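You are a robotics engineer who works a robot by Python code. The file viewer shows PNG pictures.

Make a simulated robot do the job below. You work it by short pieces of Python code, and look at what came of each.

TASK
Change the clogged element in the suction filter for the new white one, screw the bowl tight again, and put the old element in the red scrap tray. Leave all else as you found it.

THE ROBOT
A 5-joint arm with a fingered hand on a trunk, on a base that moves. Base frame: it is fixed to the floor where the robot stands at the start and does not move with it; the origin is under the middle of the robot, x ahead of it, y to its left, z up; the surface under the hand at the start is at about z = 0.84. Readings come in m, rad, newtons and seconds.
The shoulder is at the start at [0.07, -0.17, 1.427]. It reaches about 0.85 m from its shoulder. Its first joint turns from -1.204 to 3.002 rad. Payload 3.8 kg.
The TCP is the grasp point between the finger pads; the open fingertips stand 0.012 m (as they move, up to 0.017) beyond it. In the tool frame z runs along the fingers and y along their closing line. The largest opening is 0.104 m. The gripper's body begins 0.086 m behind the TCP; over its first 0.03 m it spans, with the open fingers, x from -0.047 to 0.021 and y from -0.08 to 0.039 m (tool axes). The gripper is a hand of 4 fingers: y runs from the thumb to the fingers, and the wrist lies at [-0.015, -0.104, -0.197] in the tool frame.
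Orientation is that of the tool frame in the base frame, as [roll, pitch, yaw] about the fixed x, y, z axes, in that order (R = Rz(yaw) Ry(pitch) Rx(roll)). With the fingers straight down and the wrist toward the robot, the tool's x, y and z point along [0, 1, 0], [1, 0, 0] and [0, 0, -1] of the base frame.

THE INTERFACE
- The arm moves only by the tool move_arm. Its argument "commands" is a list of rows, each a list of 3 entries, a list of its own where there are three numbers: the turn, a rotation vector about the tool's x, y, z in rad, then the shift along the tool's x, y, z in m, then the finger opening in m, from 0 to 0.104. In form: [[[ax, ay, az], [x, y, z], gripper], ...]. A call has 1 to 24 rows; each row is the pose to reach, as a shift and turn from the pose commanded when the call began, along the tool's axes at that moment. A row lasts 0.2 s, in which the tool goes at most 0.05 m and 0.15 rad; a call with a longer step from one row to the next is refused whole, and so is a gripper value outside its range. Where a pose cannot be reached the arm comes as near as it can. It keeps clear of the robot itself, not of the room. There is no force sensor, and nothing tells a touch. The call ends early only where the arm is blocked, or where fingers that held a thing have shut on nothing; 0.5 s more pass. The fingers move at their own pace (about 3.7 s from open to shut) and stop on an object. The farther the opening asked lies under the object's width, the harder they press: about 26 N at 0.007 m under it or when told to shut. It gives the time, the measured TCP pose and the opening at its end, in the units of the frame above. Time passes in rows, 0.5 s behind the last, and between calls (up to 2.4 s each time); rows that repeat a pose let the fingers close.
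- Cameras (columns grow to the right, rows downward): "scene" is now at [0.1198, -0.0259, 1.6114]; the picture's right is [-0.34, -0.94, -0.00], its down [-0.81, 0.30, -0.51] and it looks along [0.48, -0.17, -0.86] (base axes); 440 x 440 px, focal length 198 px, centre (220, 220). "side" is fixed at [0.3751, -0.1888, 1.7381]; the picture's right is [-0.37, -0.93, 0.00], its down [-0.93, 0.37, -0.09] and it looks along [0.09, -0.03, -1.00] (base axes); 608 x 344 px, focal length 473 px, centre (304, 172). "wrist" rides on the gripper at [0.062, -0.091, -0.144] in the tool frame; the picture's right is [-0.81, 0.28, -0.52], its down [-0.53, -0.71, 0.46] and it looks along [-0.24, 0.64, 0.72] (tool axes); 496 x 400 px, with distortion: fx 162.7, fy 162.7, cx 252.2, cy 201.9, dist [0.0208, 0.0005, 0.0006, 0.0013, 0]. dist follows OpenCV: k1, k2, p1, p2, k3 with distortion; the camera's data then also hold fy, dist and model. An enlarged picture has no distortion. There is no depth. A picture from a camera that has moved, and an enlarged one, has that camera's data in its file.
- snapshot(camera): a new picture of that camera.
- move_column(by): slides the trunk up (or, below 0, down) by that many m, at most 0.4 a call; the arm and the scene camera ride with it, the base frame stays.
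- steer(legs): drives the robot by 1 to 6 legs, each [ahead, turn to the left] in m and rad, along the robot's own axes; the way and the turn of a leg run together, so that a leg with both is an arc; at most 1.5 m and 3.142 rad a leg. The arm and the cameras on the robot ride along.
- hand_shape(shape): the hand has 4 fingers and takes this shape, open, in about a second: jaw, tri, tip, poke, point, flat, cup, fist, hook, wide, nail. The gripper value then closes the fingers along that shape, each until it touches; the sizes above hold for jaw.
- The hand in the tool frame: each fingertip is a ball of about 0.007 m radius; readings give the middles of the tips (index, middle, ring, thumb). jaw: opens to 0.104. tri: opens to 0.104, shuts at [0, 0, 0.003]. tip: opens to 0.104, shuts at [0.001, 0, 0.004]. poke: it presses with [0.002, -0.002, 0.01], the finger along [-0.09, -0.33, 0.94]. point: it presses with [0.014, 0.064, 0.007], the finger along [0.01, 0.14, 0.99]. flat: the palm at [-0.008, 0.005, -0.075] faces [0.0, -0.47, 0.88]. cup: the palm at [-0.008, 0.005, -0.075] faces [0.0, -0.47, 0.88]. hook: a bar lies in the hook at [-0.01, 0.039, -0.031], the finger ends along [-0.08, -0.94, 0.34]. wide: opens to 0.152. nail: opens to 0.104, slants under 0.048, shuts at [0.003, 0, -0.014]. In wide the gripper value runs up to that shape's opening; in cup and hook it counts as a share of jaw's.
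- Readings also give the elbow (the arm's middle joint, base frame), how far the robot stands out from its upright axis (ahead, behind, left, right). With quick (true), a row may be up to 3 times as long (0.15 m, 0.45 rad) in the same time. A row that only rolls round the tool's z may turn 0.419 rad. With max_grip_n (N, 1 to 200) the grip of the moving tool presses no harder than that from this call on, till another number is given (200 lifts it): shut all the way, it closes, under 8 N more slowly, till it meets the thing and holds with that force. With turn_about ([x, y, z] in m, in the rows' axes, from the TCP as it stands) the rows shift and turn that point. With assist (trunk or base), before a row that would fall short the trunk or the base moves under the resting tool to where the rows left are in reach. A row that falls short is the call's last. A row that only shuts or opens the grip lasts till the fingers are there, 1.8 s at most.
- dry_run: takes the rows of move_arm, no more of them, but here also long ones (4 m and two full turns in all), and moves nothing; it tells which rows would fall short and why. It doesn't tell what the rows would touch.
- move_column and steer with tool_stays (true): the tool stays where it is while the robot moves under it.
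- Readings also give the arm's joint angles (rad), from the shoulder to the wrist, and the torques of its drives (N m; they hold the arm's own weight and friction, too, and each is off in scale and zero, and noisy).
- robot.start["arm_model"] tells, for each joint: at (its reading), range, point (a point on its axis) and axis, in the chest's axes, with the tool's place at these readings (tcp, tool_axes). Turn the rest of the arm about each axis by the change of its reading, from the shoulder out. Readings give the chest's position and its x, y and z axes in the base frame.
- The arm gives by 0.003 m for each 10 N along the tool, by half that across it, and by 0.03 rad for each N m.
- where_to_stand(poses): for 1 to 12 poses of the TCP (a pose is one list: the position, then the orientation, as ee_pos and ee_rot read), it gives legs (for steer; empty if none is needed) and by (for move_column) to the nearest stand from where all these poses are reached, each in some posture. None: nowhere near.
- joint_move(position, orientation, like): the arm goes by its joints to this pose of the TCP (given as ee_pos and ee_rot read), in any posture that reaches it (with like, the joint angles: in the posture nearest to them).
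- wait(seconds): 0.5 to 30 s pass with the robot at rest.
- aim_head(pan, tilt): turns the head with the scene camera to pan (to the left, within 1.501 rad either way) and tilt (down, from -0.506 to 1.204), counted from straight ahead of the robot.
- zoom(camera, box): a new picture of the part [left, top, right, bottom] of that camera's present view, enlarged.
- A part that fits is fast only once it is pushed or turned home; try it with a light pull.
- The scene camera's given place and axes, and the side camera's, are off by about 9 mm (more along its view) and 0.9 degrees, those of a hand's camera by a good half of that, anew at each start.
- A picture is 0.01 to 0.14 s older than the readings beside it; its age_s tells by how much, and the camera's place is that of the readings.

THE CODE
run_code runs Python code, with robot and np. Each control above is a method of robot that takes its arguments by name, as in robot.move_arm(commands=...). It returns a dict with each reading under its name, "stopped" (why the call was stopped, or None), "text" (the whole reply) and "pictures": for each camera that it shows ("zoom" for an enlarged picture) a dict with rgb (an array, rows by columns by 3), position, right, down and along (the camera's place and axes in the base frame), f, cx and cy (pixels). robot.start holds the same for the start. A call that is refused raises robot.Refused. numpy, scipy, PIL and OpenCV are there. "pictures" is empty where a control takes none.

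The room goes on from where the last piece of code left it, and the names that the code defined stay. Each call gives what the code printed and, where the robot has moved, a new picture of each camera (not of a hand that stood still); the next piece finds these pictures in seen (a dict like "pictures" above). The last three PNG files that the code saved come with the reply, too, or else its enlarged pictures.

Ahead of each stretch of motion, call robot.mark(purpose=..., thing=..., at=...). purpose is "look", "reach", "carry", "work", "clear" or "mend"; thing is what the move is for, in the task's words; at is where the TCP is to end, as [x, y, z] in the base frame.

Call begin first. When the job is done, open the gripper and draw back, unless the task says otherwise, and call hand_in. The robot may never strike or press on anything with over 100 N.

Request:
begin()

```text
The code runs in /workdir/runs/start0.
time: 0.0
ee_pos: [0.4288, -0.455, 1.028]
ee_rot: [-3.14, 0.0, 1.571]
width: 0.104
shape: jaw
fingertips: [[0.0064, 0.0577, 0.0027], [-0.0108, 0.0591, 0.0038], [-0.0284, 0.0584, 0.0008], [0.0001, -0.0594, 0.0016]]
joint angles: [-0.925, 1.834, 0.0, 1.778, 0.0, -0.206, 1.834]
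joint torques: [8.31, 6.85, 0.05, -0.36, -0.03, -0.12, 0.02]
elbow: [0.1574, -0.4988, 1.456]
trunk travel left (down, up): [-0.88, 0.06]
robot x, y, heading: [0.0025, 0.0007, 0.005]
stands out: [0.503, 0.272, 0.309, 0.564]
chest position: [-0.0005, 0.0001, 1.4265]
chest axes: [[1.0, 0.0, 0.0], [0.0, 1.0, 0.0003], [0.0, -0.0003, 1.0]]
head pan, tilt: [-0.351, 1.038]
at 0 s; pictures: scene, wrist, side
```

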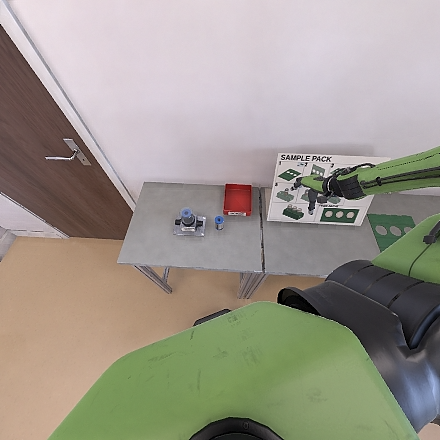

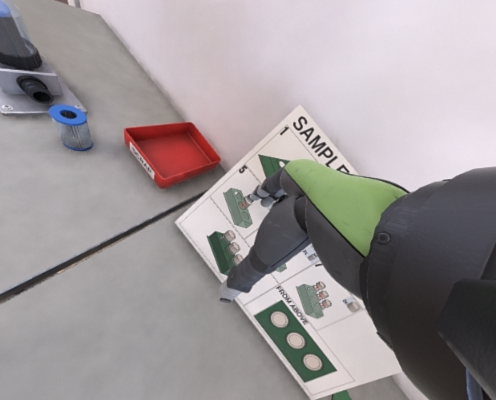

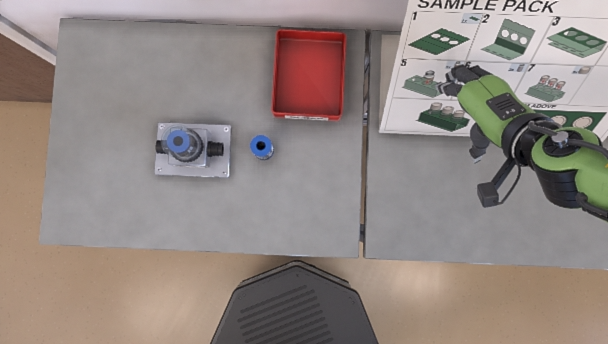

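```python
import json
from PIL import Image
print({k:v for k,v in robot.start.items() if k not in('pictures','text')})
for c,p in robot.start['pictures'].items(): print(c,{k:v for k,v in p.items() if k!='rgb'})
z1=robot.zoom(camera='side',box=[140,100,300,200])
z2=robot.zoom(camera='scene',box=[165,190,240,250])
z3=robot.zoom(camera='wrist',box=[0,0,160,160])
for z in (z1,z2,z3): print(z['text'], {k:v for k,v in z['pictures']['zoom'].items() if k!='rgb'})
```

```text
{'stopped': None, 'time': 0.0, 'ee_pos': [0.4288, -0.455, 1.028], 'ee_rot': [-3.14, 0.0, 1.571], 'width': 0.104, 'shape': 'jaw', 'fingertips': [[0.0064, 0.0577, 0.0027], [-0.0108, 0.0591, 0.0038], [-0.0284, 0.0584, 0.0008], [0.0001, -0.0594, 0.0016]], 'joint angles': [-0.925, 1.834, 0.0, 1.778, 0.0, -0.206, 1.834], 'joint torques': [8.31, 6.85, 0.05, -0.36, -0.03, -0.12, 0.02], 'elbow': [0.1574, -0.4988, 1.456], 'trunk travel left (down, up)': [-0.88, 0.06], 'robot x, y, heading': [0.0025, 0.0007, 0.005], 'stands out': [0.503, 0.272, 0.309, 0.564], 'chest position': [-0.0005, 0.0001, 1.4265], 'chest axes': [[1.0, 0.0, 0.0], [0.0, 1.0, 0.0003], [0.0, -0.0003, 1.0]], 'head pan, tilt': [-0.351, 1.038], 'arm_model': {'at': [-0.92502, 1.83382, 0.0, 1.77762, 0.0, -0.20682, 1.83382], 'range': [[-1.15192, 2.96706], [-0.40143, 2.56563], [0.0, 0.0], [0.03491, 2.51327], [0.0, 0.0], [-2.00713, 2.00713], [-3.00197, 3.00197]], 'point': [[0.07, -0.1, 0.0001], [0.07, -0.1692, 0.0001], [0.0911, -0.2675, 0.0161], [0.1583, -0.497, 0.0297], [0.2175, -0.5071, -0.0445], [0.3229, -0.4689, -0.2013], [0.356, -0.4689, -0.2453]], 'axis': [[0.0, -1.0, 0.0003], [-0.6019, 0.0002, 0.7986], [0.0, 0.0, 0.0], [0.7711, 0.2602, 0.5811], [0.0, 0.0, 0.0], [0.7711, 0.2602, 0.5811], [0.6018, -0.0001, -0.7986]], 'slides': [False, False, False, False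, False, False, False], 'tcp': [0.4273, -0.4539, -0.3986], 'tool_axes': [[0.0, 1.0, -0.0002], [1.0, 0.0, 0.0], [0.0, -0.0002, -1.0]]}}
scene {'position': array([ 0.1198, -0.0259,  1.6114]), 'right': array([-3.435e-01, -9.391e-01, -3.000e-04]), 'down': array([-0.8096,  0.2963, -0.5067]), 'along': array([ 0.4759, -0.1739, -0.8621]), 'f': 198.2, 'cx': 220.0, 'cy': 220.0, 'age_s': 0.049}
wrist {'position': array([ 0.3362, -0.3917,  1.1711]), 'right': array([ 0.275 , -0.8114,  0.5159]), 'down': array([-0.7131, -0.532 , -0.4567]), 'along': array([ 0.6449, -0.2422, -0.7248]), 'f': 162.7, 'cx': 252.2, 'cy': 201.9, 'fy': 162.7, 'dist': array([0.0208, 0.0005, 0.0006, 0.0013, 0.    ]), 'model': 'radial', 'age_s': 0.043}
side {'position': array([ 0.3751, -0.1888,  1.7381]), 'right': array([-0.3683, -0.9297,  0.    ]), 'down': array([-0.9258,  0.3667, -0.0919]), 'along': array([ 0.0854, -0.0338, -0.9958]), 'f': 472.6, 'cx': 304.0, 'cy': 172.0, 'age_s': 0.055}
3.44 times; it has an f, cx and cy of its own {'position': array([ 0.3751, -0.1888,  1.7381]), 'right': array([-0.3683, -0.9297,  0.    ]), 'down': array([-0.9258,  0.3667, -0.0919]), 'along': array([ 0.0854, -0.0338, -0.9958]), 'f': 1625.6, 'cx': 593.0, 'cy': 247.7, 'age_s': 0.055}
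5.87 times; it has an f, cx and cy of its own {'position': array([ 0.1198, -0.0259,  1.6114]), 'right': array([-3.435e-01, -9.391e-01, -3.000e-04]), 'down': array([-0.8096,  0.2963, -0.5067]), 'along': array([ 0.4759, -0.1739, -0.8621]), 'f': 1163.0, 'cx': 322.7, 'cy': 220.0, 'age_s': 0.049}
2.54 times; it has an f, cx and cy of its own {'position': array([ 0.3362, -0.3917,  1.1711]), 'right': array([ 0.275 , -0.8114,  0.5159]), 'down': array([-0.7131, -0.532 , -0.4567]), 'along': array([ 0.6449, -0.2422, -0.7248]), 'f': 413.8, 'cx': 631.7, 'cy': 496.6, 'age_s': 0.043}
at 0 s; pictures: 002_zoom.png, 003_zoom.png, 004_zoom.png
```

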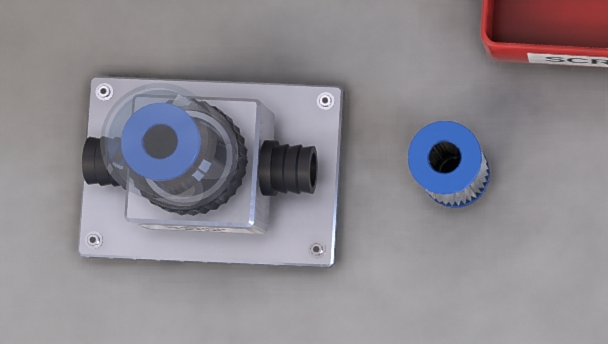

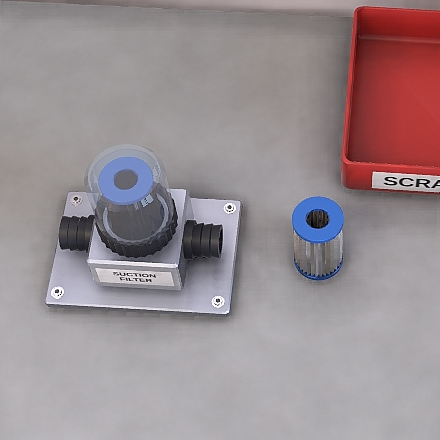

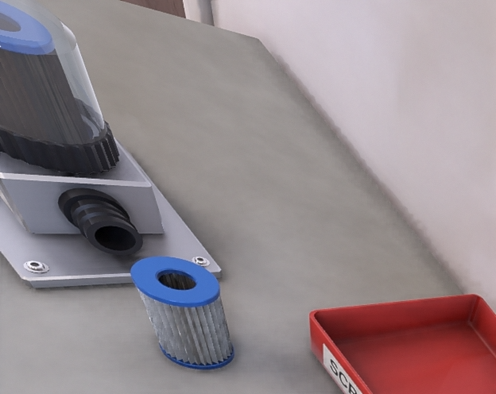

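```python
import cv2
def Z(cam,box):
    return robot.zoom(camera=cam,box=box)['pictures']['zoom']
def save(p,name,scale=2,grid=50):
    im=cv2.resize(np.ascontiguousarray(p['rgb']),None,fx=scale,fy=scale,interpolation=cv2.INTER_CUBIC)
    if grid:
        for x in range(0,p['rgb'].shape[1],grid):
            cv2.line(im,(int(x*scale),0),(int(x*scale),8),(255,255,0),1); cv2.putText(im,str(x),(int(x*scale)+2,20),0,0.4,(255,255,0),1)
        for y in range(0,p['rgb'].shape[0],grid):
            cv2.line(im,(0,int(y*scale)),(8,int(y*scale)),(255,255,0),1); cv2.putText(im,str(y),(10,int(y*scale)+4),0,0.4,(255,255,0),1)
    Image.fromarray(im).save(name)
sideF=Z('side',[142,120,244,182])
sceneF=Z('scene',[166,200,212,246])
wristF=Z('wrist',[0,0,100,120])
for n,p in (('a',sideF),('b',sceneF),('c',wristF)):
    save(p,n+'.png'); print(p['rgb'].shape,p['f'],p['cx'],p['cy'])
```

```text
(344, 608, 3) 2622.0 919.9 288.5
(440, 440, 3) 1896.1 516.5 191.3
(394, 496, 3) 557.2 850.6 662.4
at 0 s; pictures: a.png, b.png, c.png
```

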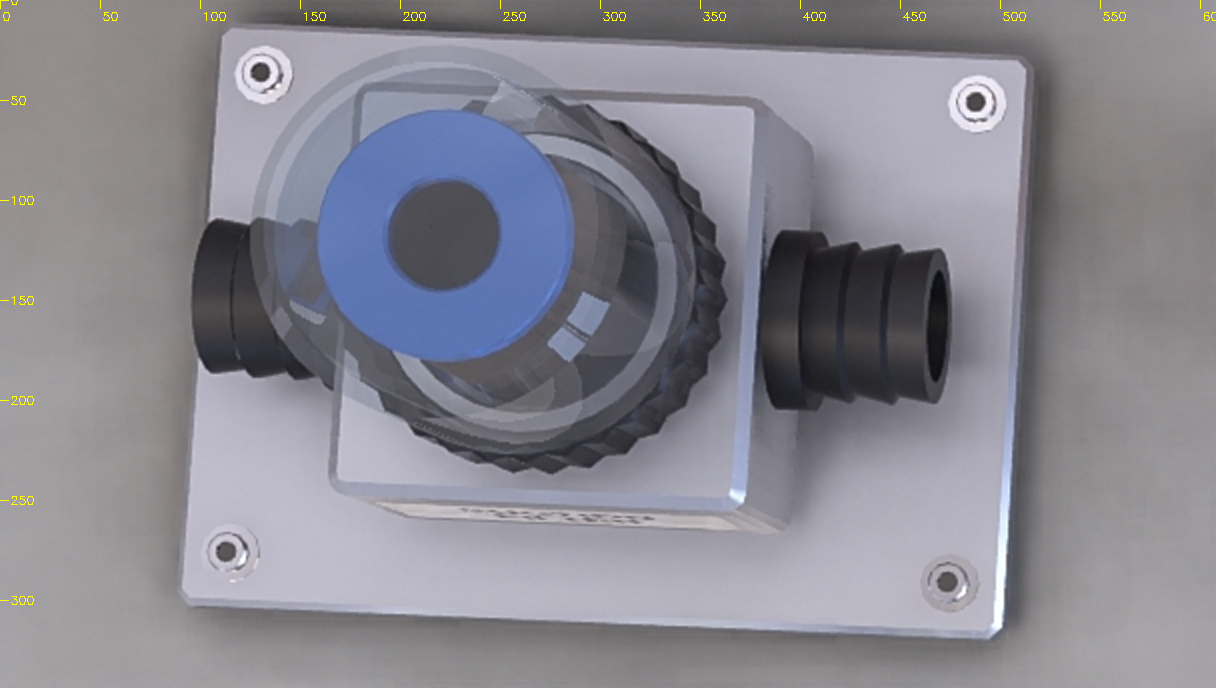

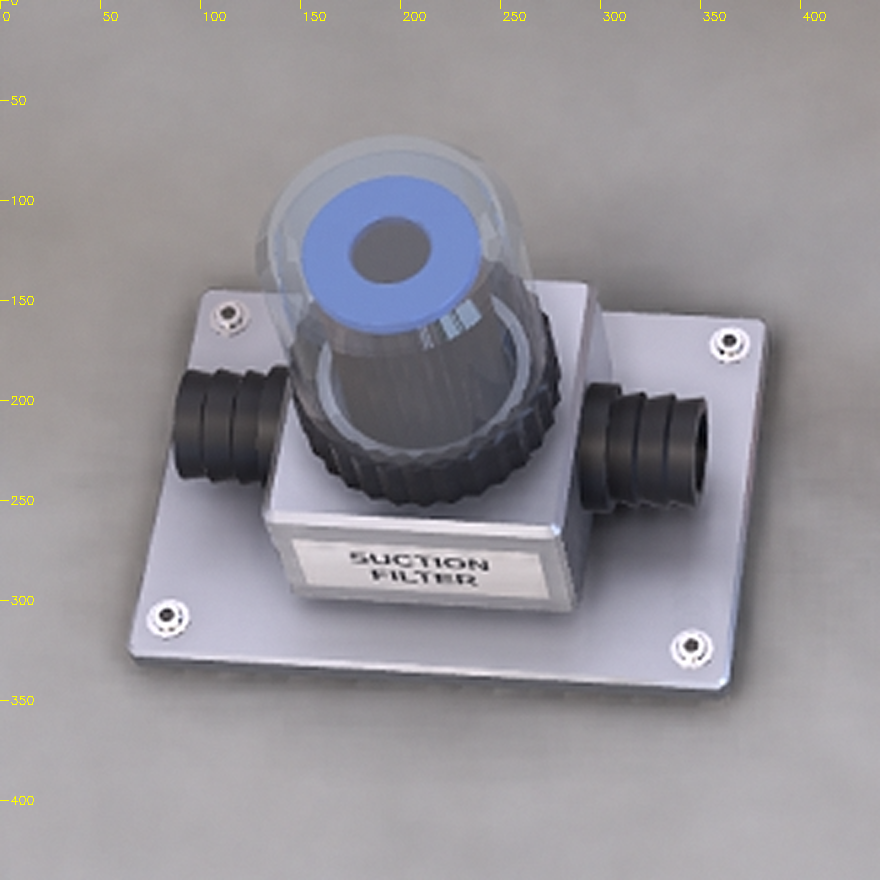

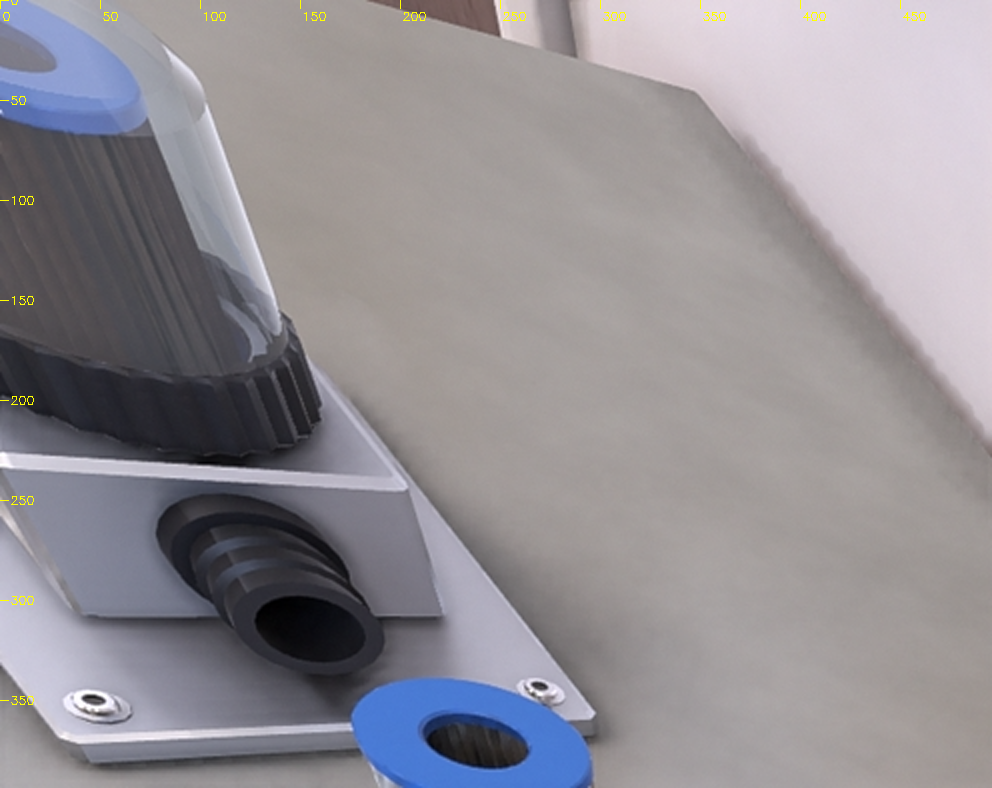

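```python
sideN=Z('side',[215,115,317,175])
sceneN=Z('scene',[200,202,240,242])
wristN=Z('wrist',[30,85,120,165])
for n,p in (('a',sideN),('b',sceneN),('c',wristN)):
    save(p,n+'.png'); print(p['rgb'].shape,p['f'],p['cx'],p['cy'])
```

```text
(344, 608, 3) 2709.4 521.9 326.8
(440, 440, 3) 2180.6 220.0 198.0
(394, 496, 3) 814.7 1111.0 573.6
at 0 s; pictures: a.png, b.png, c.png
```

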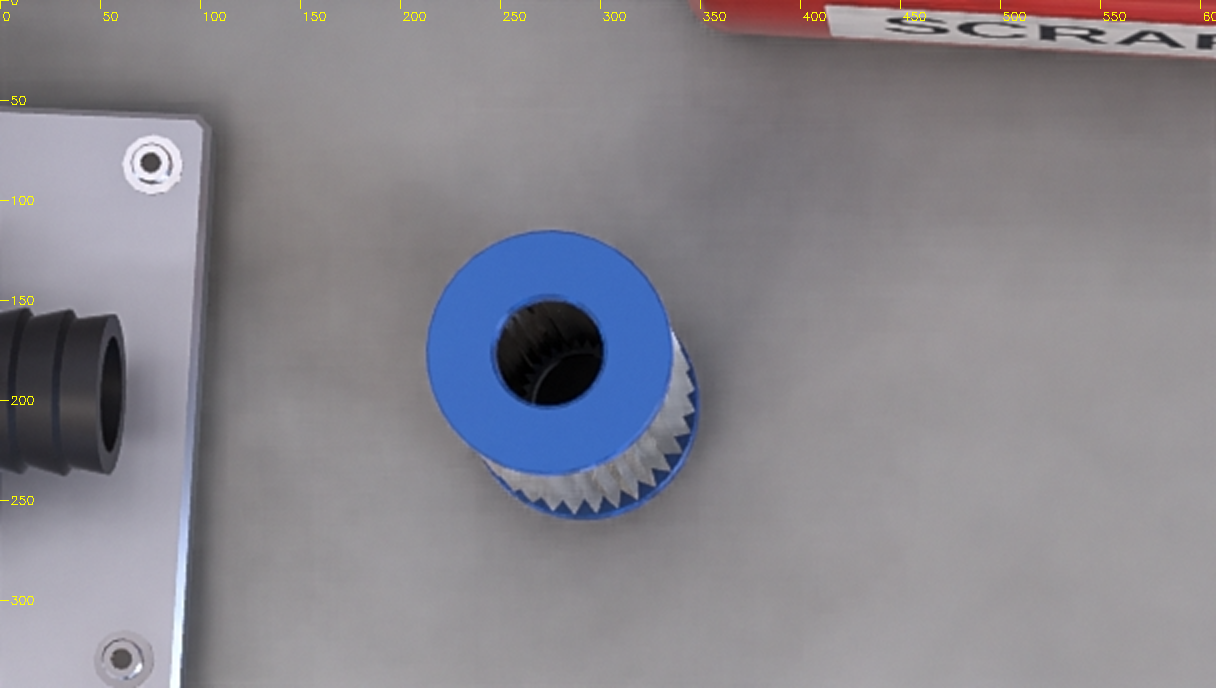

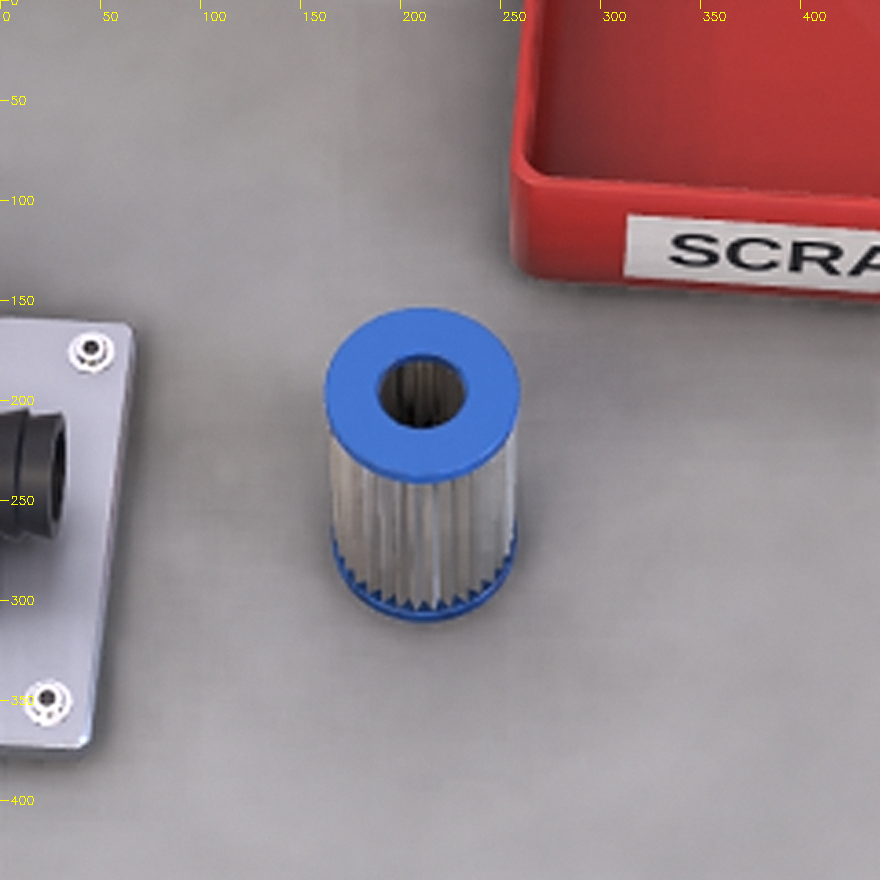

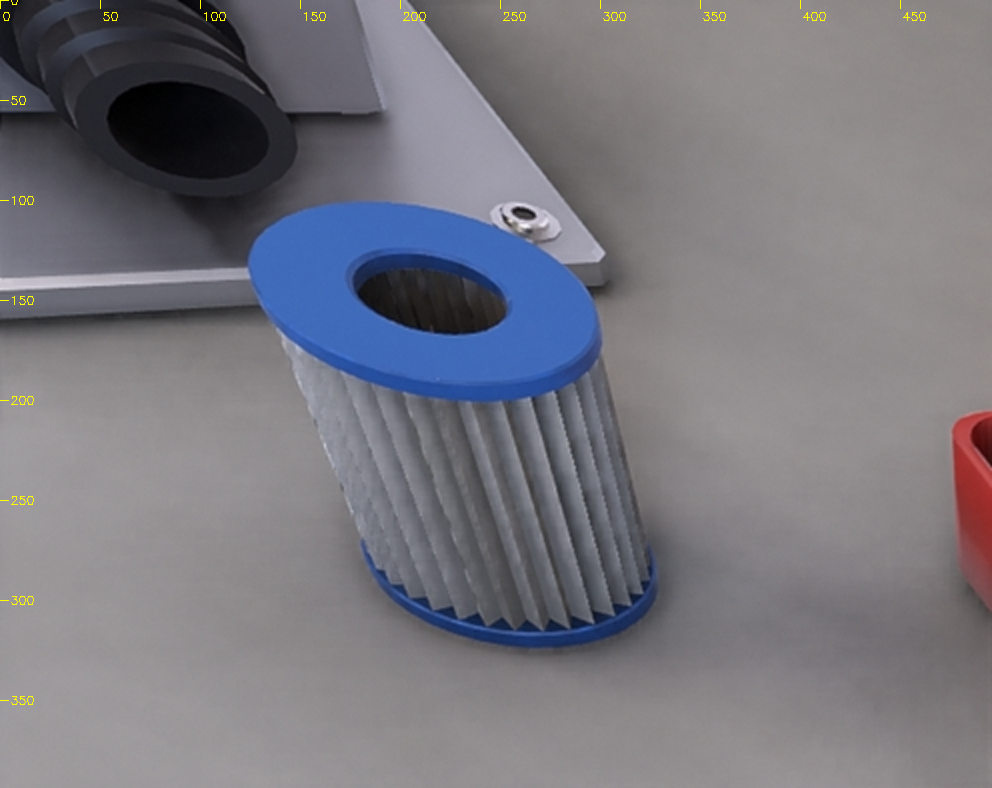

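```python
sideT=Z('side',[240,20,400,130])
sceneT=Z('scene',[212,175,272,235])
wristT=Z('wrist',[115,105,235,200])
for n,p in (('a',sideT),('b',sceneT),('c',wristT)):
    save(p,n+'.png'); print(p['rgb'].shape,p['f'],p['cx'],p['cy'])
```

```text
(344, 608, 3) 1477.8 254.0 475.3
(440, 440, 3) 1453.7 58.7 330.0
(394, 496, 3) 679.4 567.0 402.1
at 0 s; pictures: a.png, b.png, c.png
```

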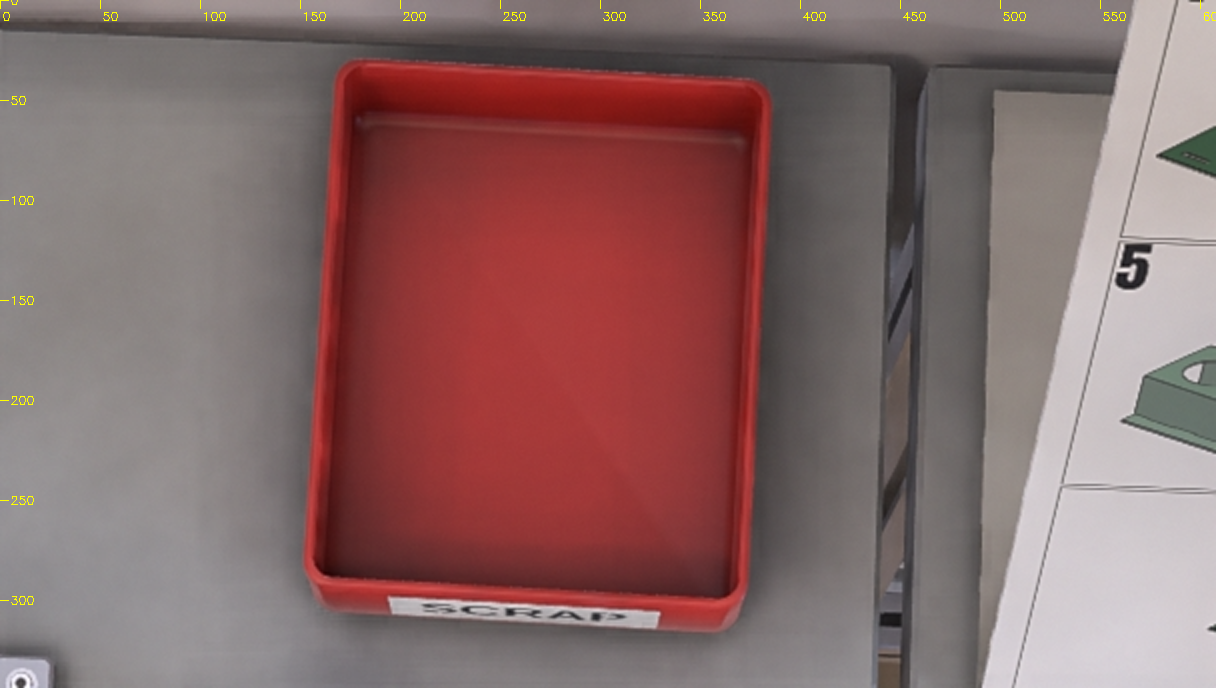

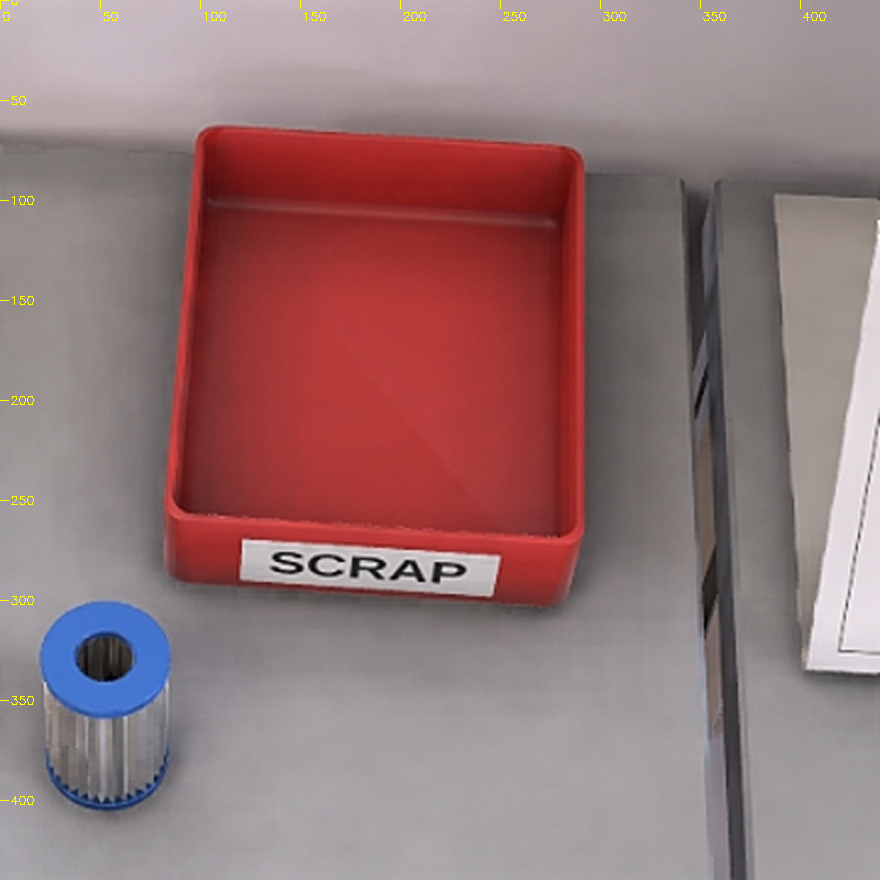

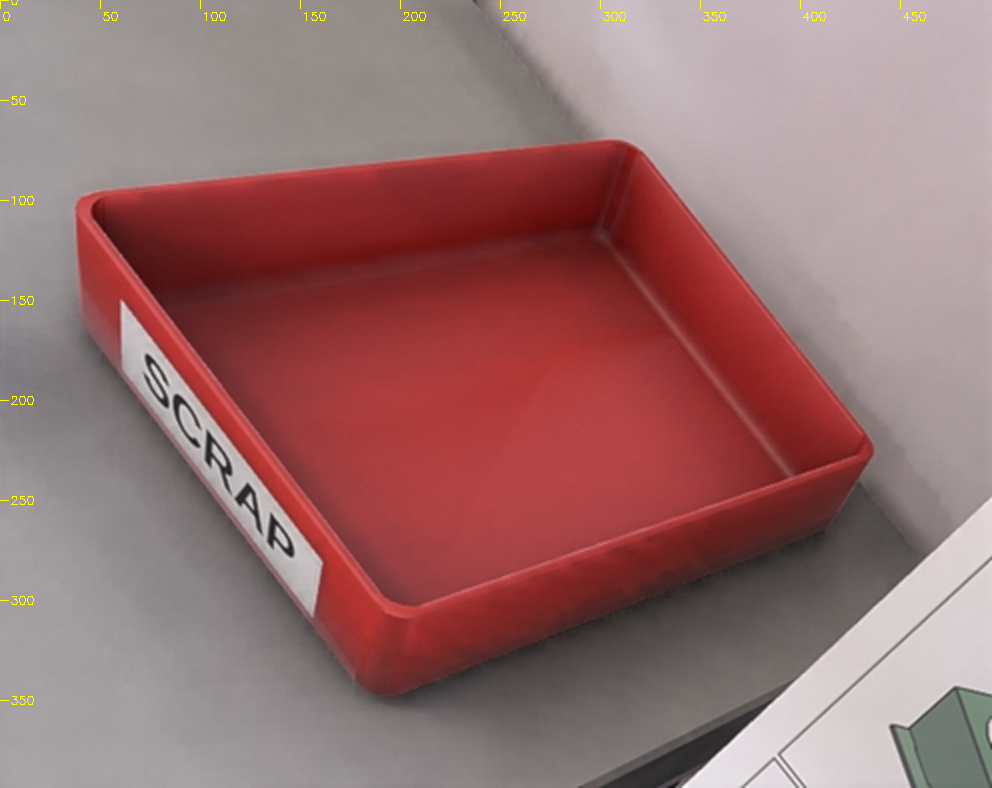

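```python
from scipy.spatial.transform import Rotation as Rot
from scipy.optimize import least_squares
def Rof(r): return Rot.from_euler('xyz',r['ee_rot']).as_matrix()
def tips(r): return np.array(r['ee_pos'])+np.array(r['fingertips'])@Rof(r).T
CAL={'side':np.zeros(6),'scene':np.zeros(6),'wrist':np.zeros(6)}
def cam(p,c,cal=None):
    e=(cal or CAL)[c]
    R=np.array([p['right'],p['down'],p['along']]).T
    U,_,V=np.linalg.svd(R); R=U@V
    return np.array(p['position'])+R@e[:3], R@Rot.from_rotvec(e[3:]).as_matrix()
def proj(p,c,X,cal=None):
    o,R=cam(p,c,cal); q=(np.atleast_2d(X)-o)@R
    x=q[:,0]/q[:,2]; y=q[:,1]/q[:,2]
    if 'dist' in p:
        k1,k2,p1,p2,k3=p['dist']; r2=x*x+y*y; g=1+k1*r2+k2*r2**2+k3*r2**3
        x,y=x*g+2*p1*x*y+p2*(r2+2*x*x), y*g+p1*(r2+2*y*y)+2*p2*x*y
    return np.c_[p['f']*x+p['cx'],p['f']*y+p['cy']]
def ray(p,c,u,v):
    o,R=cam(p,c); x=(u-p['cx'])/p['f']; y=(v-p['cy'])/p['f']
    if 'dist' in p:
        x,y=cv2.undistortPoints(np.array([[[x,y]]]),np.eye(3),np.array(p['dist']))[0,0]
    d=R@np.array([x,y,1]); return o,d/np.linalg.norm(d)
def onz(p,c,u,v,z):
    o,d=ray(p,c,u,v); return o+d*(z-o[2])/d[2]
def savem(p,c,name,pts=(),curves=(),scale=2):
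    im=cv2.resize(np.ascontiguousarray(p['rgb']),None,fx=scale,fy=scale,interpolation=cv2.INTER_CUBIC)
    for X in pts:
        u=proj(p,c,X)[0]*scale; cv2.drawMarker(im,(int(round(u[0])),int(round(u[1]))),(255,0,255),cv2.MARKER_CROSS,10,1)
    for C in curves:
        for u in proj(p,c,C)*scale:
            if np.abs(u).max()<1e4: cv2.circle(im,(int(round(u[0])),int(round(u[1]))),1,(255,255,0),-1)
    Image.fromarray(im).save(name)
r0=robot.start
sideH=Z('side',[420,55,540,175]); sceneH=Z('scene',[285,170,335,220]); wristH=Z('wrist',[200,170,330,310])
for n,p,c in (('a',sideH,'side'),('b',sceneH,'scene'),('c',wristH,'wrist')):
    savem(p,c,n+'.png',tips(r0))
```

```text
at 0 s; pictures: a.png, b.png, c.png
```

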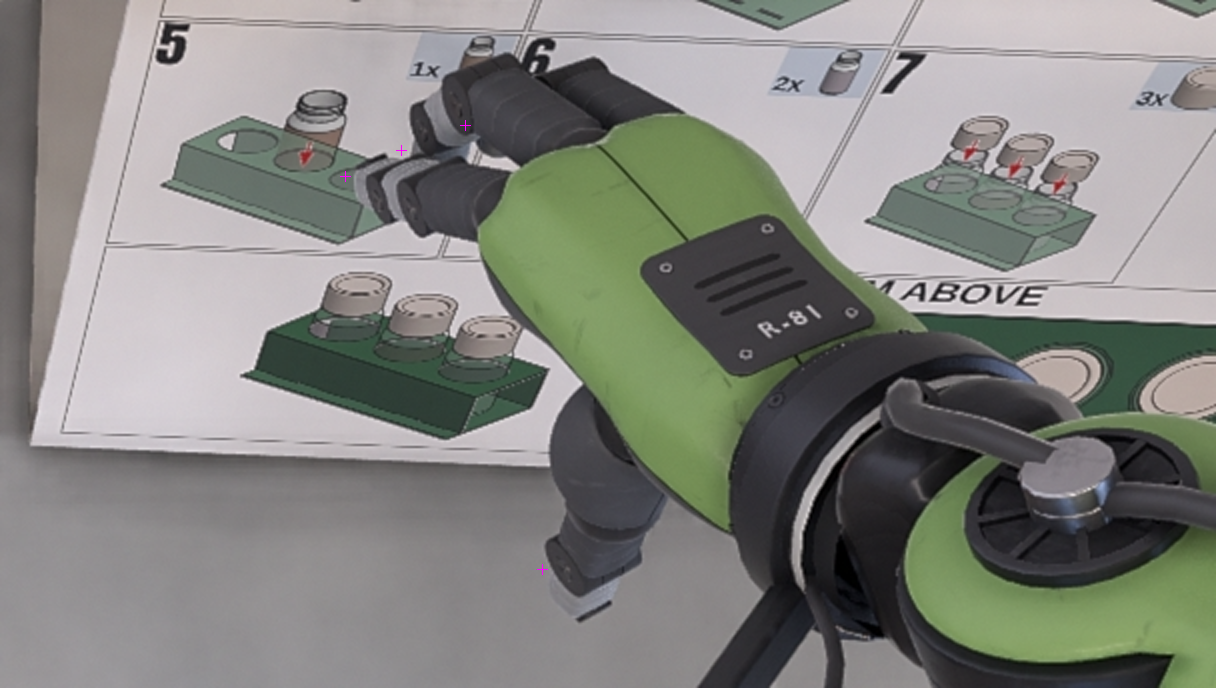

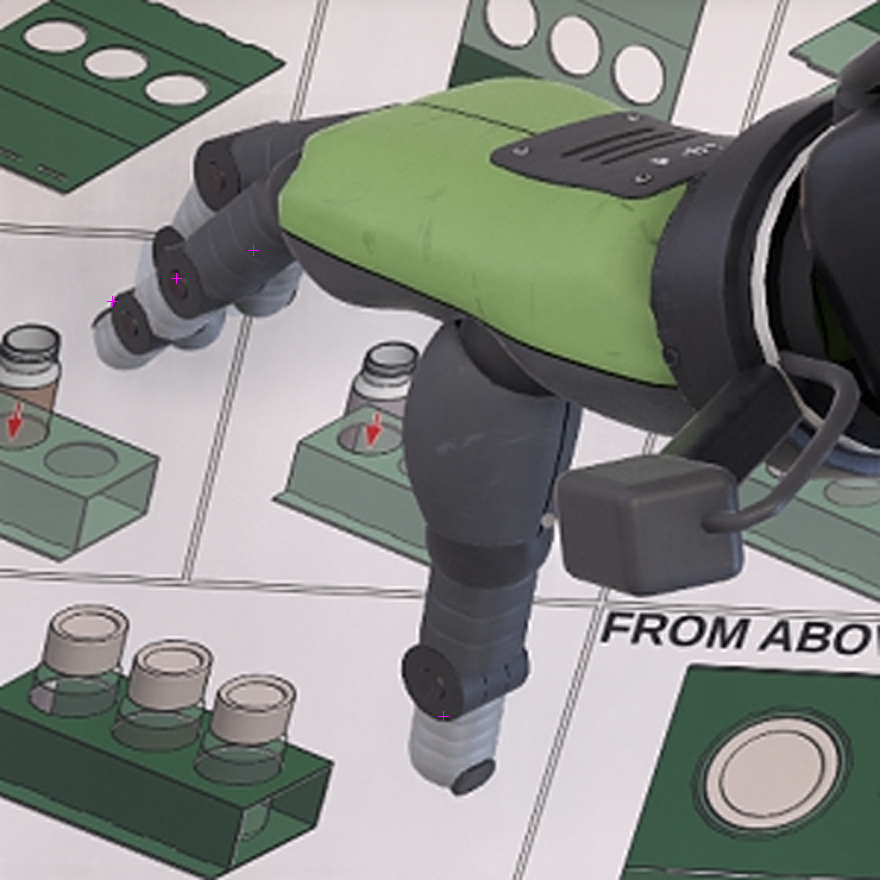

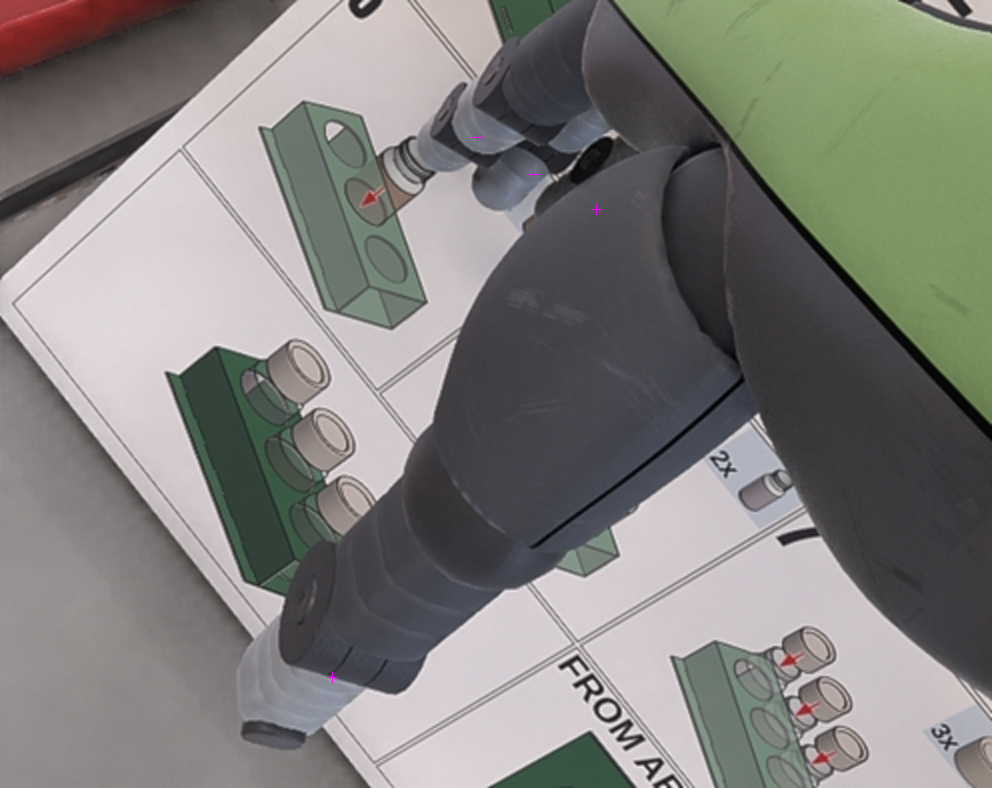

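```python
OBS=[]; FIX={}
def ob(p,c,d,s=1.0,scale=2):
    for k,(u,v) in d.items(): OBS.append((p,c,k,np.array([u,v])/scale,s))
ob(sideF,'side',dict(sTL=(260,72),sTR=(975,102),sBL=(226,551),sBR=(946,581),old=(443,234)))
ob(sceneF,'scene',dict(sTL=(229,313),sTR=(730,341),sBL=(167,614),sBR=(691,645),old=(391,249)))
ob(wristF,'wrist',dict(sBR=(93,700),sTR=(540,686)))
ob(sideN,'side',dict(new=(550,351))); ob(sceneN,'scene',dict(new=(422,391))); ob(wristN,'wrist',dict(new=(429,291)))
ob(sideT,'side',dict(lTL=(388,596),lTR=(660,611),lBL=(390,614),lBR=(657,628)))
ob(sceneT,'scene',dict(lTL=(242,539),lTR=(501,555),lBL=(240,580),lBR=(495,597)))
ob(wristT,'wrist',dict(lTL=(121,299),lTR=(323,564),lBL=(122,362),lBR=(314,617)))
ob(sideH,'side',dict(P1=(62,432),P2=(106,244),P3=(442,257),P5=(304,167)))
ob(sceneH,'scene',dict(P3=(187,581),P5=(13,442)))
ob(wristH,'wrist',dict(P1=(14,303),P2=(183,150),P3=(381,392),P5=(360,205)))
t=tips(r0); FIX.update(i0=t[0],m0=t[1],r0=t[2],t0=t[3])
ob(sideH,'side',dict(t0=(577,592),i0=(375,182)),3)
ob(sceneH,'scene',dict(t0=(452,752),i0=(122,340),m0=(195,322),r0=(270,290)),3)
ob(wristH,'wrist',dict(t0=(280,706),i0=(437,152),m0=(497,184)),3)
PT={}
def BA(verbose=True):
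    names=sorted({o[2] for o in OBS if o[2] not in FIX})
    x0=np.r_[CAL['side'],CAL['scene'],CAL['wrist']]
    for n in names:
        if n not in PT:
            o=[o for o in OBS if o[2]==n][0]; PT[n]=onz(o[0],o[1],*o[3],0.87)
        x0=np.r_[x0,PT[n]]
    def f(x):
        cal={'side':x[:6],'scene':x[6:12],'wrist':x[12:18]}
        P=dict(FIX); P.update({n:x[18+3*i:21+3*i] for i,n in enumerate(names)})
        r=[(proj(p,c,P[k],cal)[0]-uv)/s for p,c,k,uv,s in OBS]
        sg=np.array([.005,.005,.008,.009,.009,.009])
        return np.r_[np.concatenate(r),x[:6]/sg,x[6:12]/sg,x[12:18]/(sg*.6)]
    s=least_squares(f,x0,x_scale=0.01); x=s.x
    CAL.update(side=x[:6],scene=x[6:12],wrist=x[12:18])
    sd=np.sqrt(np.diag(np.linalg.inv(s.jac.T@s.jac)))
    for i,n in enumerate(names):
        PT[n]=x[18+3*i:21+3*i]
        if verbose: print(n,PT[n].round(4),sd[18+3*i:21+3*i].round(4))
    print({k:v.round(4) for k,v in CAL.items()})
    res=s.fun[:2*len(OBS)].reshape(-1,2)
    print('rms',np.sqrt((res**2).mean()),[(o[1],o[2],r.round(1)) for o,r in zip(OBS,res) if np.abs(r).max()>1.3])
np.set_printoptions(suppress=True,linewidth=160)
BA()
```

```text
P1 [ 0.4751 -0.3833  0.8586] [0.0016 0.0012 0.004 ]
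P2 [ 0.5148 -0.4013  0.9294] [0.0016 0.0011 0.0029]
P3 [ 0.4745 -0.4907  0.9326] [0.0014 0.0015 0.0029]
P5 [ 0.5091 -0.4533  0.9616] [0.0014 0.0012 0.0024]
lBL [ 0.5644 -0.2208  0.8553] [0.0022 0.0015 0.0035]
lBR [ 0.5313 -0.293   0.8546] [0.0019 0.0012 0.0034]
lTL [ 0.5646 -0.2211  0.877 ] [0.0021 0.0015 0.0033]
lTR [ 0.5319 -0.293   0.8765] [0.0018 0.0012 0.0031]
new [ 0.5234 -0.1621  0.9065] [0.0019 0.0017 0.0031]
old [ 0.5714 -0.04    0.9541] [0.0025 0.0025 0.0034]
sBL [0.559  0.0308 0.8574] [0.0029 0.0032 0.0046]
sBR [ 0.5108 -0.0785  0.8569] [0.0022 0.0024 0.0038]
sTL [ 0.6326 -0.0017  0.8577] [0.0033 0.003  0.0046]
sTR [ 0.5844 -0.1111  0.857 ] [0.0025 0.0022 0.0038]
{'side': array([ 0.0011, -0.0023,  0.0186,  0.0039, -0.0065, -0.004 ]), 'scene': array([-0.0021, -0.0026, -0.0103,  0.0074, -0.0061,  0.0015]), 'wrist': array([ 0.007 , -0.0026,  0.0017, -0.0007,  0.0053, -0.0028])}
rms 0.40941320218384725 []
at 0 s; pictures: none, as the robot has not moved
```

```python
def circ(c,r,z,n=60):
    a=np.linspace(0,2*np.pi,n,endpoint=False); return np.c_[c[0]+r*np.cos(a),c[1]+r*np.sin(a),np.full(n,z)]
def tri(*obs):
    A=np.zeros((3,3));b=np.zeros(3)
    for p,c,u,v in obs:
        o,d=ray(p,c,u/2,v/2); M=np.eye(3)-np.outer(d,d); A+=M;b+=M@o
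    return np.linalg.solve(A,b)
print('elem dia',np.linalg.norm(onz(sideN,'side',427/2,351/2,.9065)-onz(sideN,'side',673/2,351/2,.9065)),'hole',np.linalg.norm(onz(sideN,'side',496/2,351/2,.9065)-onz(sideN,'side',604/2,351/2,.9065)))
print('head corners',tri((sideF,'side',757,103),(sceneF,'scene',589,283),(wristF,'wrist',402,478)),tri((sideF,'side',738,497),(sceneF,'scene',556,528)),tri((sideF,'side',334,485),(sceneF,'scene',268,514)))
print('plate corner bottom',tri((sceneF,'scene',727,697),(wristF,'wrist',88,763)))
FC=np.mean([PT[k] for k in('sBL','sBR','sTL','sTR')],0); print(FC)
cs=[circ(FC,.019,.954),circ(FC,.0275,.960),circ(FC,.031,.892),circ(FC,.031,.906)]
savem(sideF,'side','a.png',curves=cs); savem(sceneF,'scene','b.png',curves=cs); savem(wristF,'wrist','c.png',curves=cs)
```

```text
elem dia 0.0373352327426949 hole 0.016391077527837253
head corners [ 0.58845047 -0.08183352  0.89348796] [ 0.53021683 -0.05687675  0.89210891] [0.55513022 0.00188655 0.89299503]
plate corner bottom [ 0.50080114 -0.08301625  0.8468778 ]
[ 0.5717036  -0.04014286  0.85725344]
at 0 s; pictures: a.png, b.png, c.png
```

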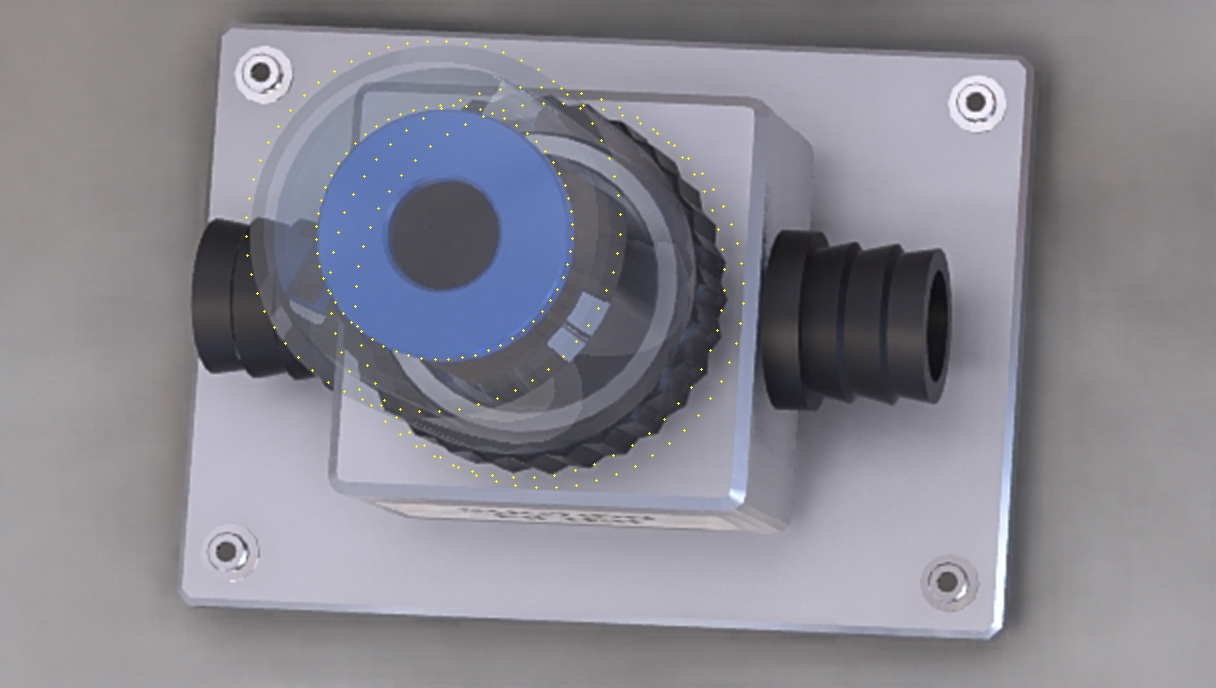

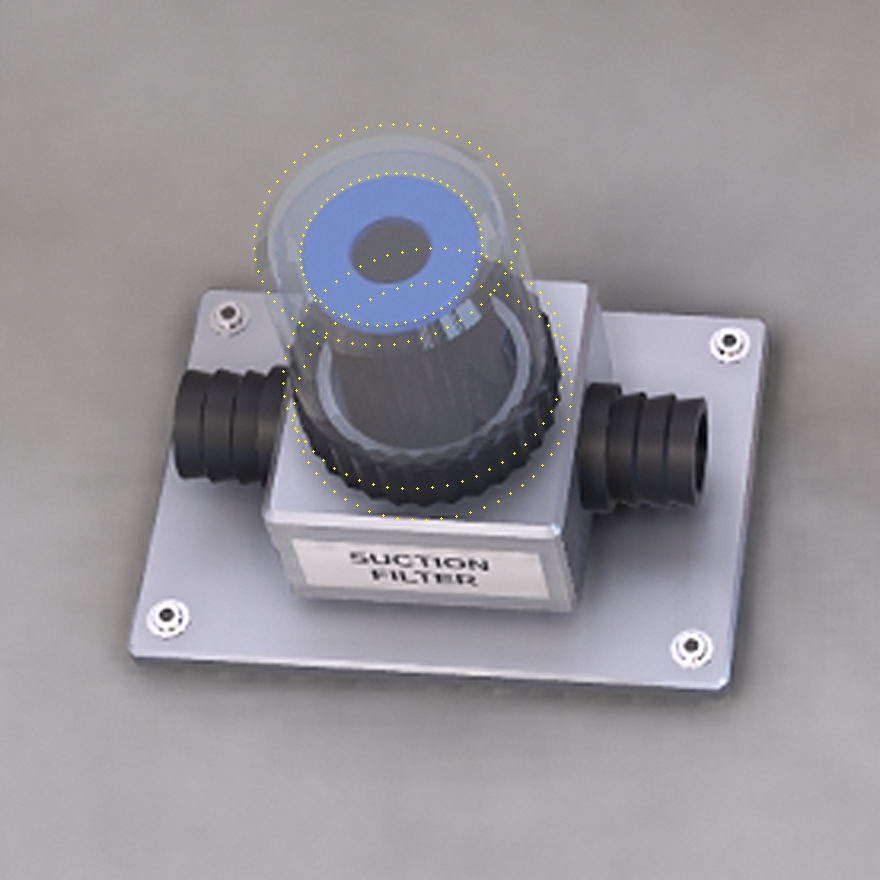

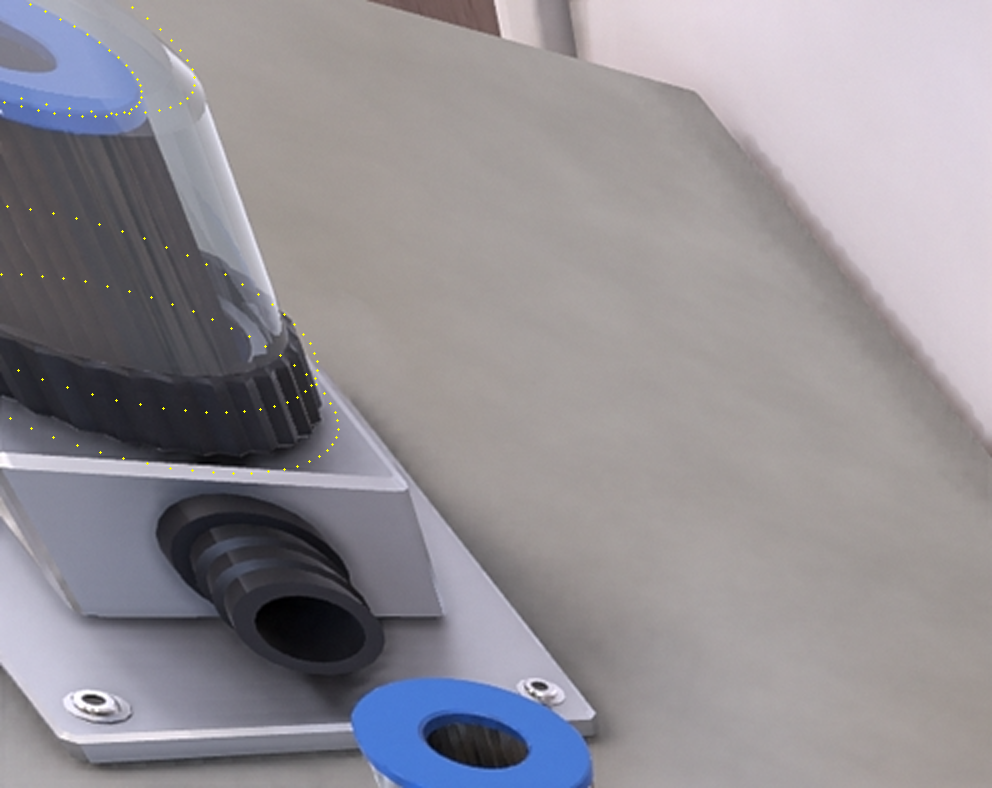

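```python
AM=robot.start['arm_model']; IDX=[0,1,3,5,6]
q0=np.array(AM['at'])[IDX]; LO=np.array(AM['range'])[IDX,0]; HI=np.array(AM['range'])[IDX,1]
PTS=np.array(AM['point'])[IDX]; AX=np.array(AM['axis'])[IDX]; AX/=np.linalg.norm(AX,axis=1)[:,None]
TCP0=np.array(AM['tcp']); RT0=np.array(AM['tool_axes']).T
def rod(a,t):
    K=np.array([[0,-a[2],a[1]],[a[2],0,-a[0]],[-a[1],a[0],0]]); return np.eye(3)+np.sin(t)*K+(1-np.cos(t))*K@K
def fk(q,full=False):
    R=np.eye(3);t=np.zeros(3);js=[]
    for i in range(5):
        js.append(R@PTS[i]+t)
        Ri=rod(AX[i],q[i]-q0[i]); t=t+R@(PTS[i]-Ri@PTS[i]); R=R@Ri
    return (R@TCP0+t,R@RT0,js) if full else (R@TCP0+t,R@RT0)
RD=np.array([[0,1,0],[1,0,0],[0,0,-1.]]).T
def Rz(a): return rod(np.array([0,0,1.]),a)
def Rt(psi,tx=0,ty=0): return Rz(psi)@RD@rod([1,0,0],tx)@rod([0,1,0],ty)
def rv(R): return Rot.from_matrix(R).as_rotvec()
CH=np.array([0,0,1.4265])
def ik6(p,R,qi,h=0):
    def f(x):
        pp,RR=fk(x[:5]); return np.r_[pp+CH+[0,0,x[5]]-p,0.2*rv(RR@R.T)]
    s=least_squares(f,np.r_[np.clip(qi,LO+1e-3,HI-1e-3),h],bounds=(np.r_[LO,-0.88],np.r_[HI,0.06]))
    return s.x,np.linalg.norm(s.fun)
rng=np.random.default_rng(0)
P=np.array([FC[0],FC[1],0.935])
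for psi in range(-180,180,15):
    sols=[]
    for k in range(8):
        x,e=ik6(P,Rt(np.radians(psi)),rng.uniform(LO,HI),rng.uniform(-.5,0))
        if e<1e-4 and not any(np.abs(x-s).max()<.02 for s in sols): sols.append(x)
    print(psi,[s.round(2) for s in sols])
```

```text
-180 []
-165 []
-150 []
-135 []
-120 []
-105 []
-90 []
-75 []
-60 []
-45 []
-30 []
-15 []
0 []
15 []
30 []
45 []
60 []
75 []
90 []
105 []
120 []
135 []
150 []
165 []
at 0 s; pictures: none, as the robot has not moved
```

```python
print(fk(q0)); print(Rt(0)); print(ik6(np.array([0.4273,-0.4539,1.028]),Rt(0),q0))
print(fk(np.zeros(5),True))
def rows_from(r,poses,w):
    p0=np.array(r['ee_pos']);R0=Rof(r)
    return [[rv(R0.T@R).tolist(),(R0.T@(p-p0)).tolist(),w] for p,R in poses]
for psi in (0,30,60,90):
    d=robot.dry_run(commands=rows_from(r0,[(P+[0,0,0.06],Rt(np.radians(psi)))],0.104)); print(psi,d['text'])
    print(robot.where_to_stand(poses=[list(P)+list(Rot.from_matrix(Rt(np.radians(psi))).as_euler('xyz'))])['text'])
```

```text
(array([ 0.4273, -0.4539, -0.3986]), array([[ 0.    ,  1.    ,  0.    ],
       [ 1.    ,  0.    , -0.0002],
       [-0.0002,  0.    , -1.    ]]))
[[ 0.  1.  0.]
 [ 1.  0.  0.]
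 [ 0.  0. -1.]]
(array([-0.92497671,  1.83374489,  1.77749808, -0.20653263,  1.83386524,  0.00009683]), np.float64(2.0338366480092446e-07))
(array([ 0.03470473, -0.15439794, -0.84327111]), array([[ 0.0000423 ,  0.79874924, -0.60166408],
       [ 0.99999996, -0.00024044, -0.0002489 ],
       [-0.00034348, -0.60166403, -0.79874921]]), [array([ 0.07  , -0.1   ,  0.0001]), array([ 0.07001658, -0.1692    ,  0.00010827]), array([ 0.09961944, -0.16930521, -0.33937597]), array([ 0.06995848, -0.16940022, -0.6228614 ]), array([ 0.06998656, -0.1693733 , -0.67792145])])
0 would fall short: row 1 (row 1: the arm can't take that pose from this posture; short by 0.436 m and 0.0 rad; the last pose is in reach with the trunk moved by -0.7 m; with assist the robot looks for a place from which the rows are in reach)
fingertips at the last pose, as now bent (base frame): [[0.628, -0.033, 0.993], [0.629, -0.05, 0.992], [0.629, -0.067, 0.996], [0.511, -0.039, 0.994]]
legs: [[0.0, 0.524]]
by: 0.0
30 would fall short: row 1 (row 1: the arm can't take that pose from this posture; short by 0.437 m and 0.524 rad; no clear posture reaches the last pose from here; with assist the robot looks for a place from which the rows are in reach)
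fingertips at the last pose, as now bent (base frame): [[0.618, -0.005, 0.993], [0.627, -0.019, 0.992], [0.635, -0.034, 0.996], [0.519, -0.069, 0.994]]
legs: [[0.0, 1.107], [-0.1677, 0.0], [0.0, -0.845]]
by: -0.2
60 would fall short: row 1 (row 1: the arm can't take that pose from this posture; short by 0.437 m and 1.03 rad; no clear posture reaches the last pose from here; with assist the robot looks for a place from which the rows are in reach)
fingertips at the last pose, as now bent (base frame): [[0.594, 0.014, 0.993], [0.609, 0.006, 0.992], [0.624, -0.002, 0.996], [0.541, -0.09, 0.994]]
legs: [[0.0, 0.588], [0.2704, 0.0], [0.0, -0.588]]
by: -0.2
90 would fall short: row 1 (row 1: the arm can't take that pose from this posture; short by 0.437 m and 1.553 rad; no clear posture reaches the last pose from here; with assist the robot looks for a place from which the rows are in reach)
fingertips at the last pose, as now bent (base frame): [[0.564, 0.019, 0.993], [0.581, 0.02, 0.992], [0.598, 0.02, 0.996], [0.57, -0.098, 0.994]]
legs: [[0.0, 1.047]]
by: 0.0
at 0 s; pictures: scene, wrist, side
```

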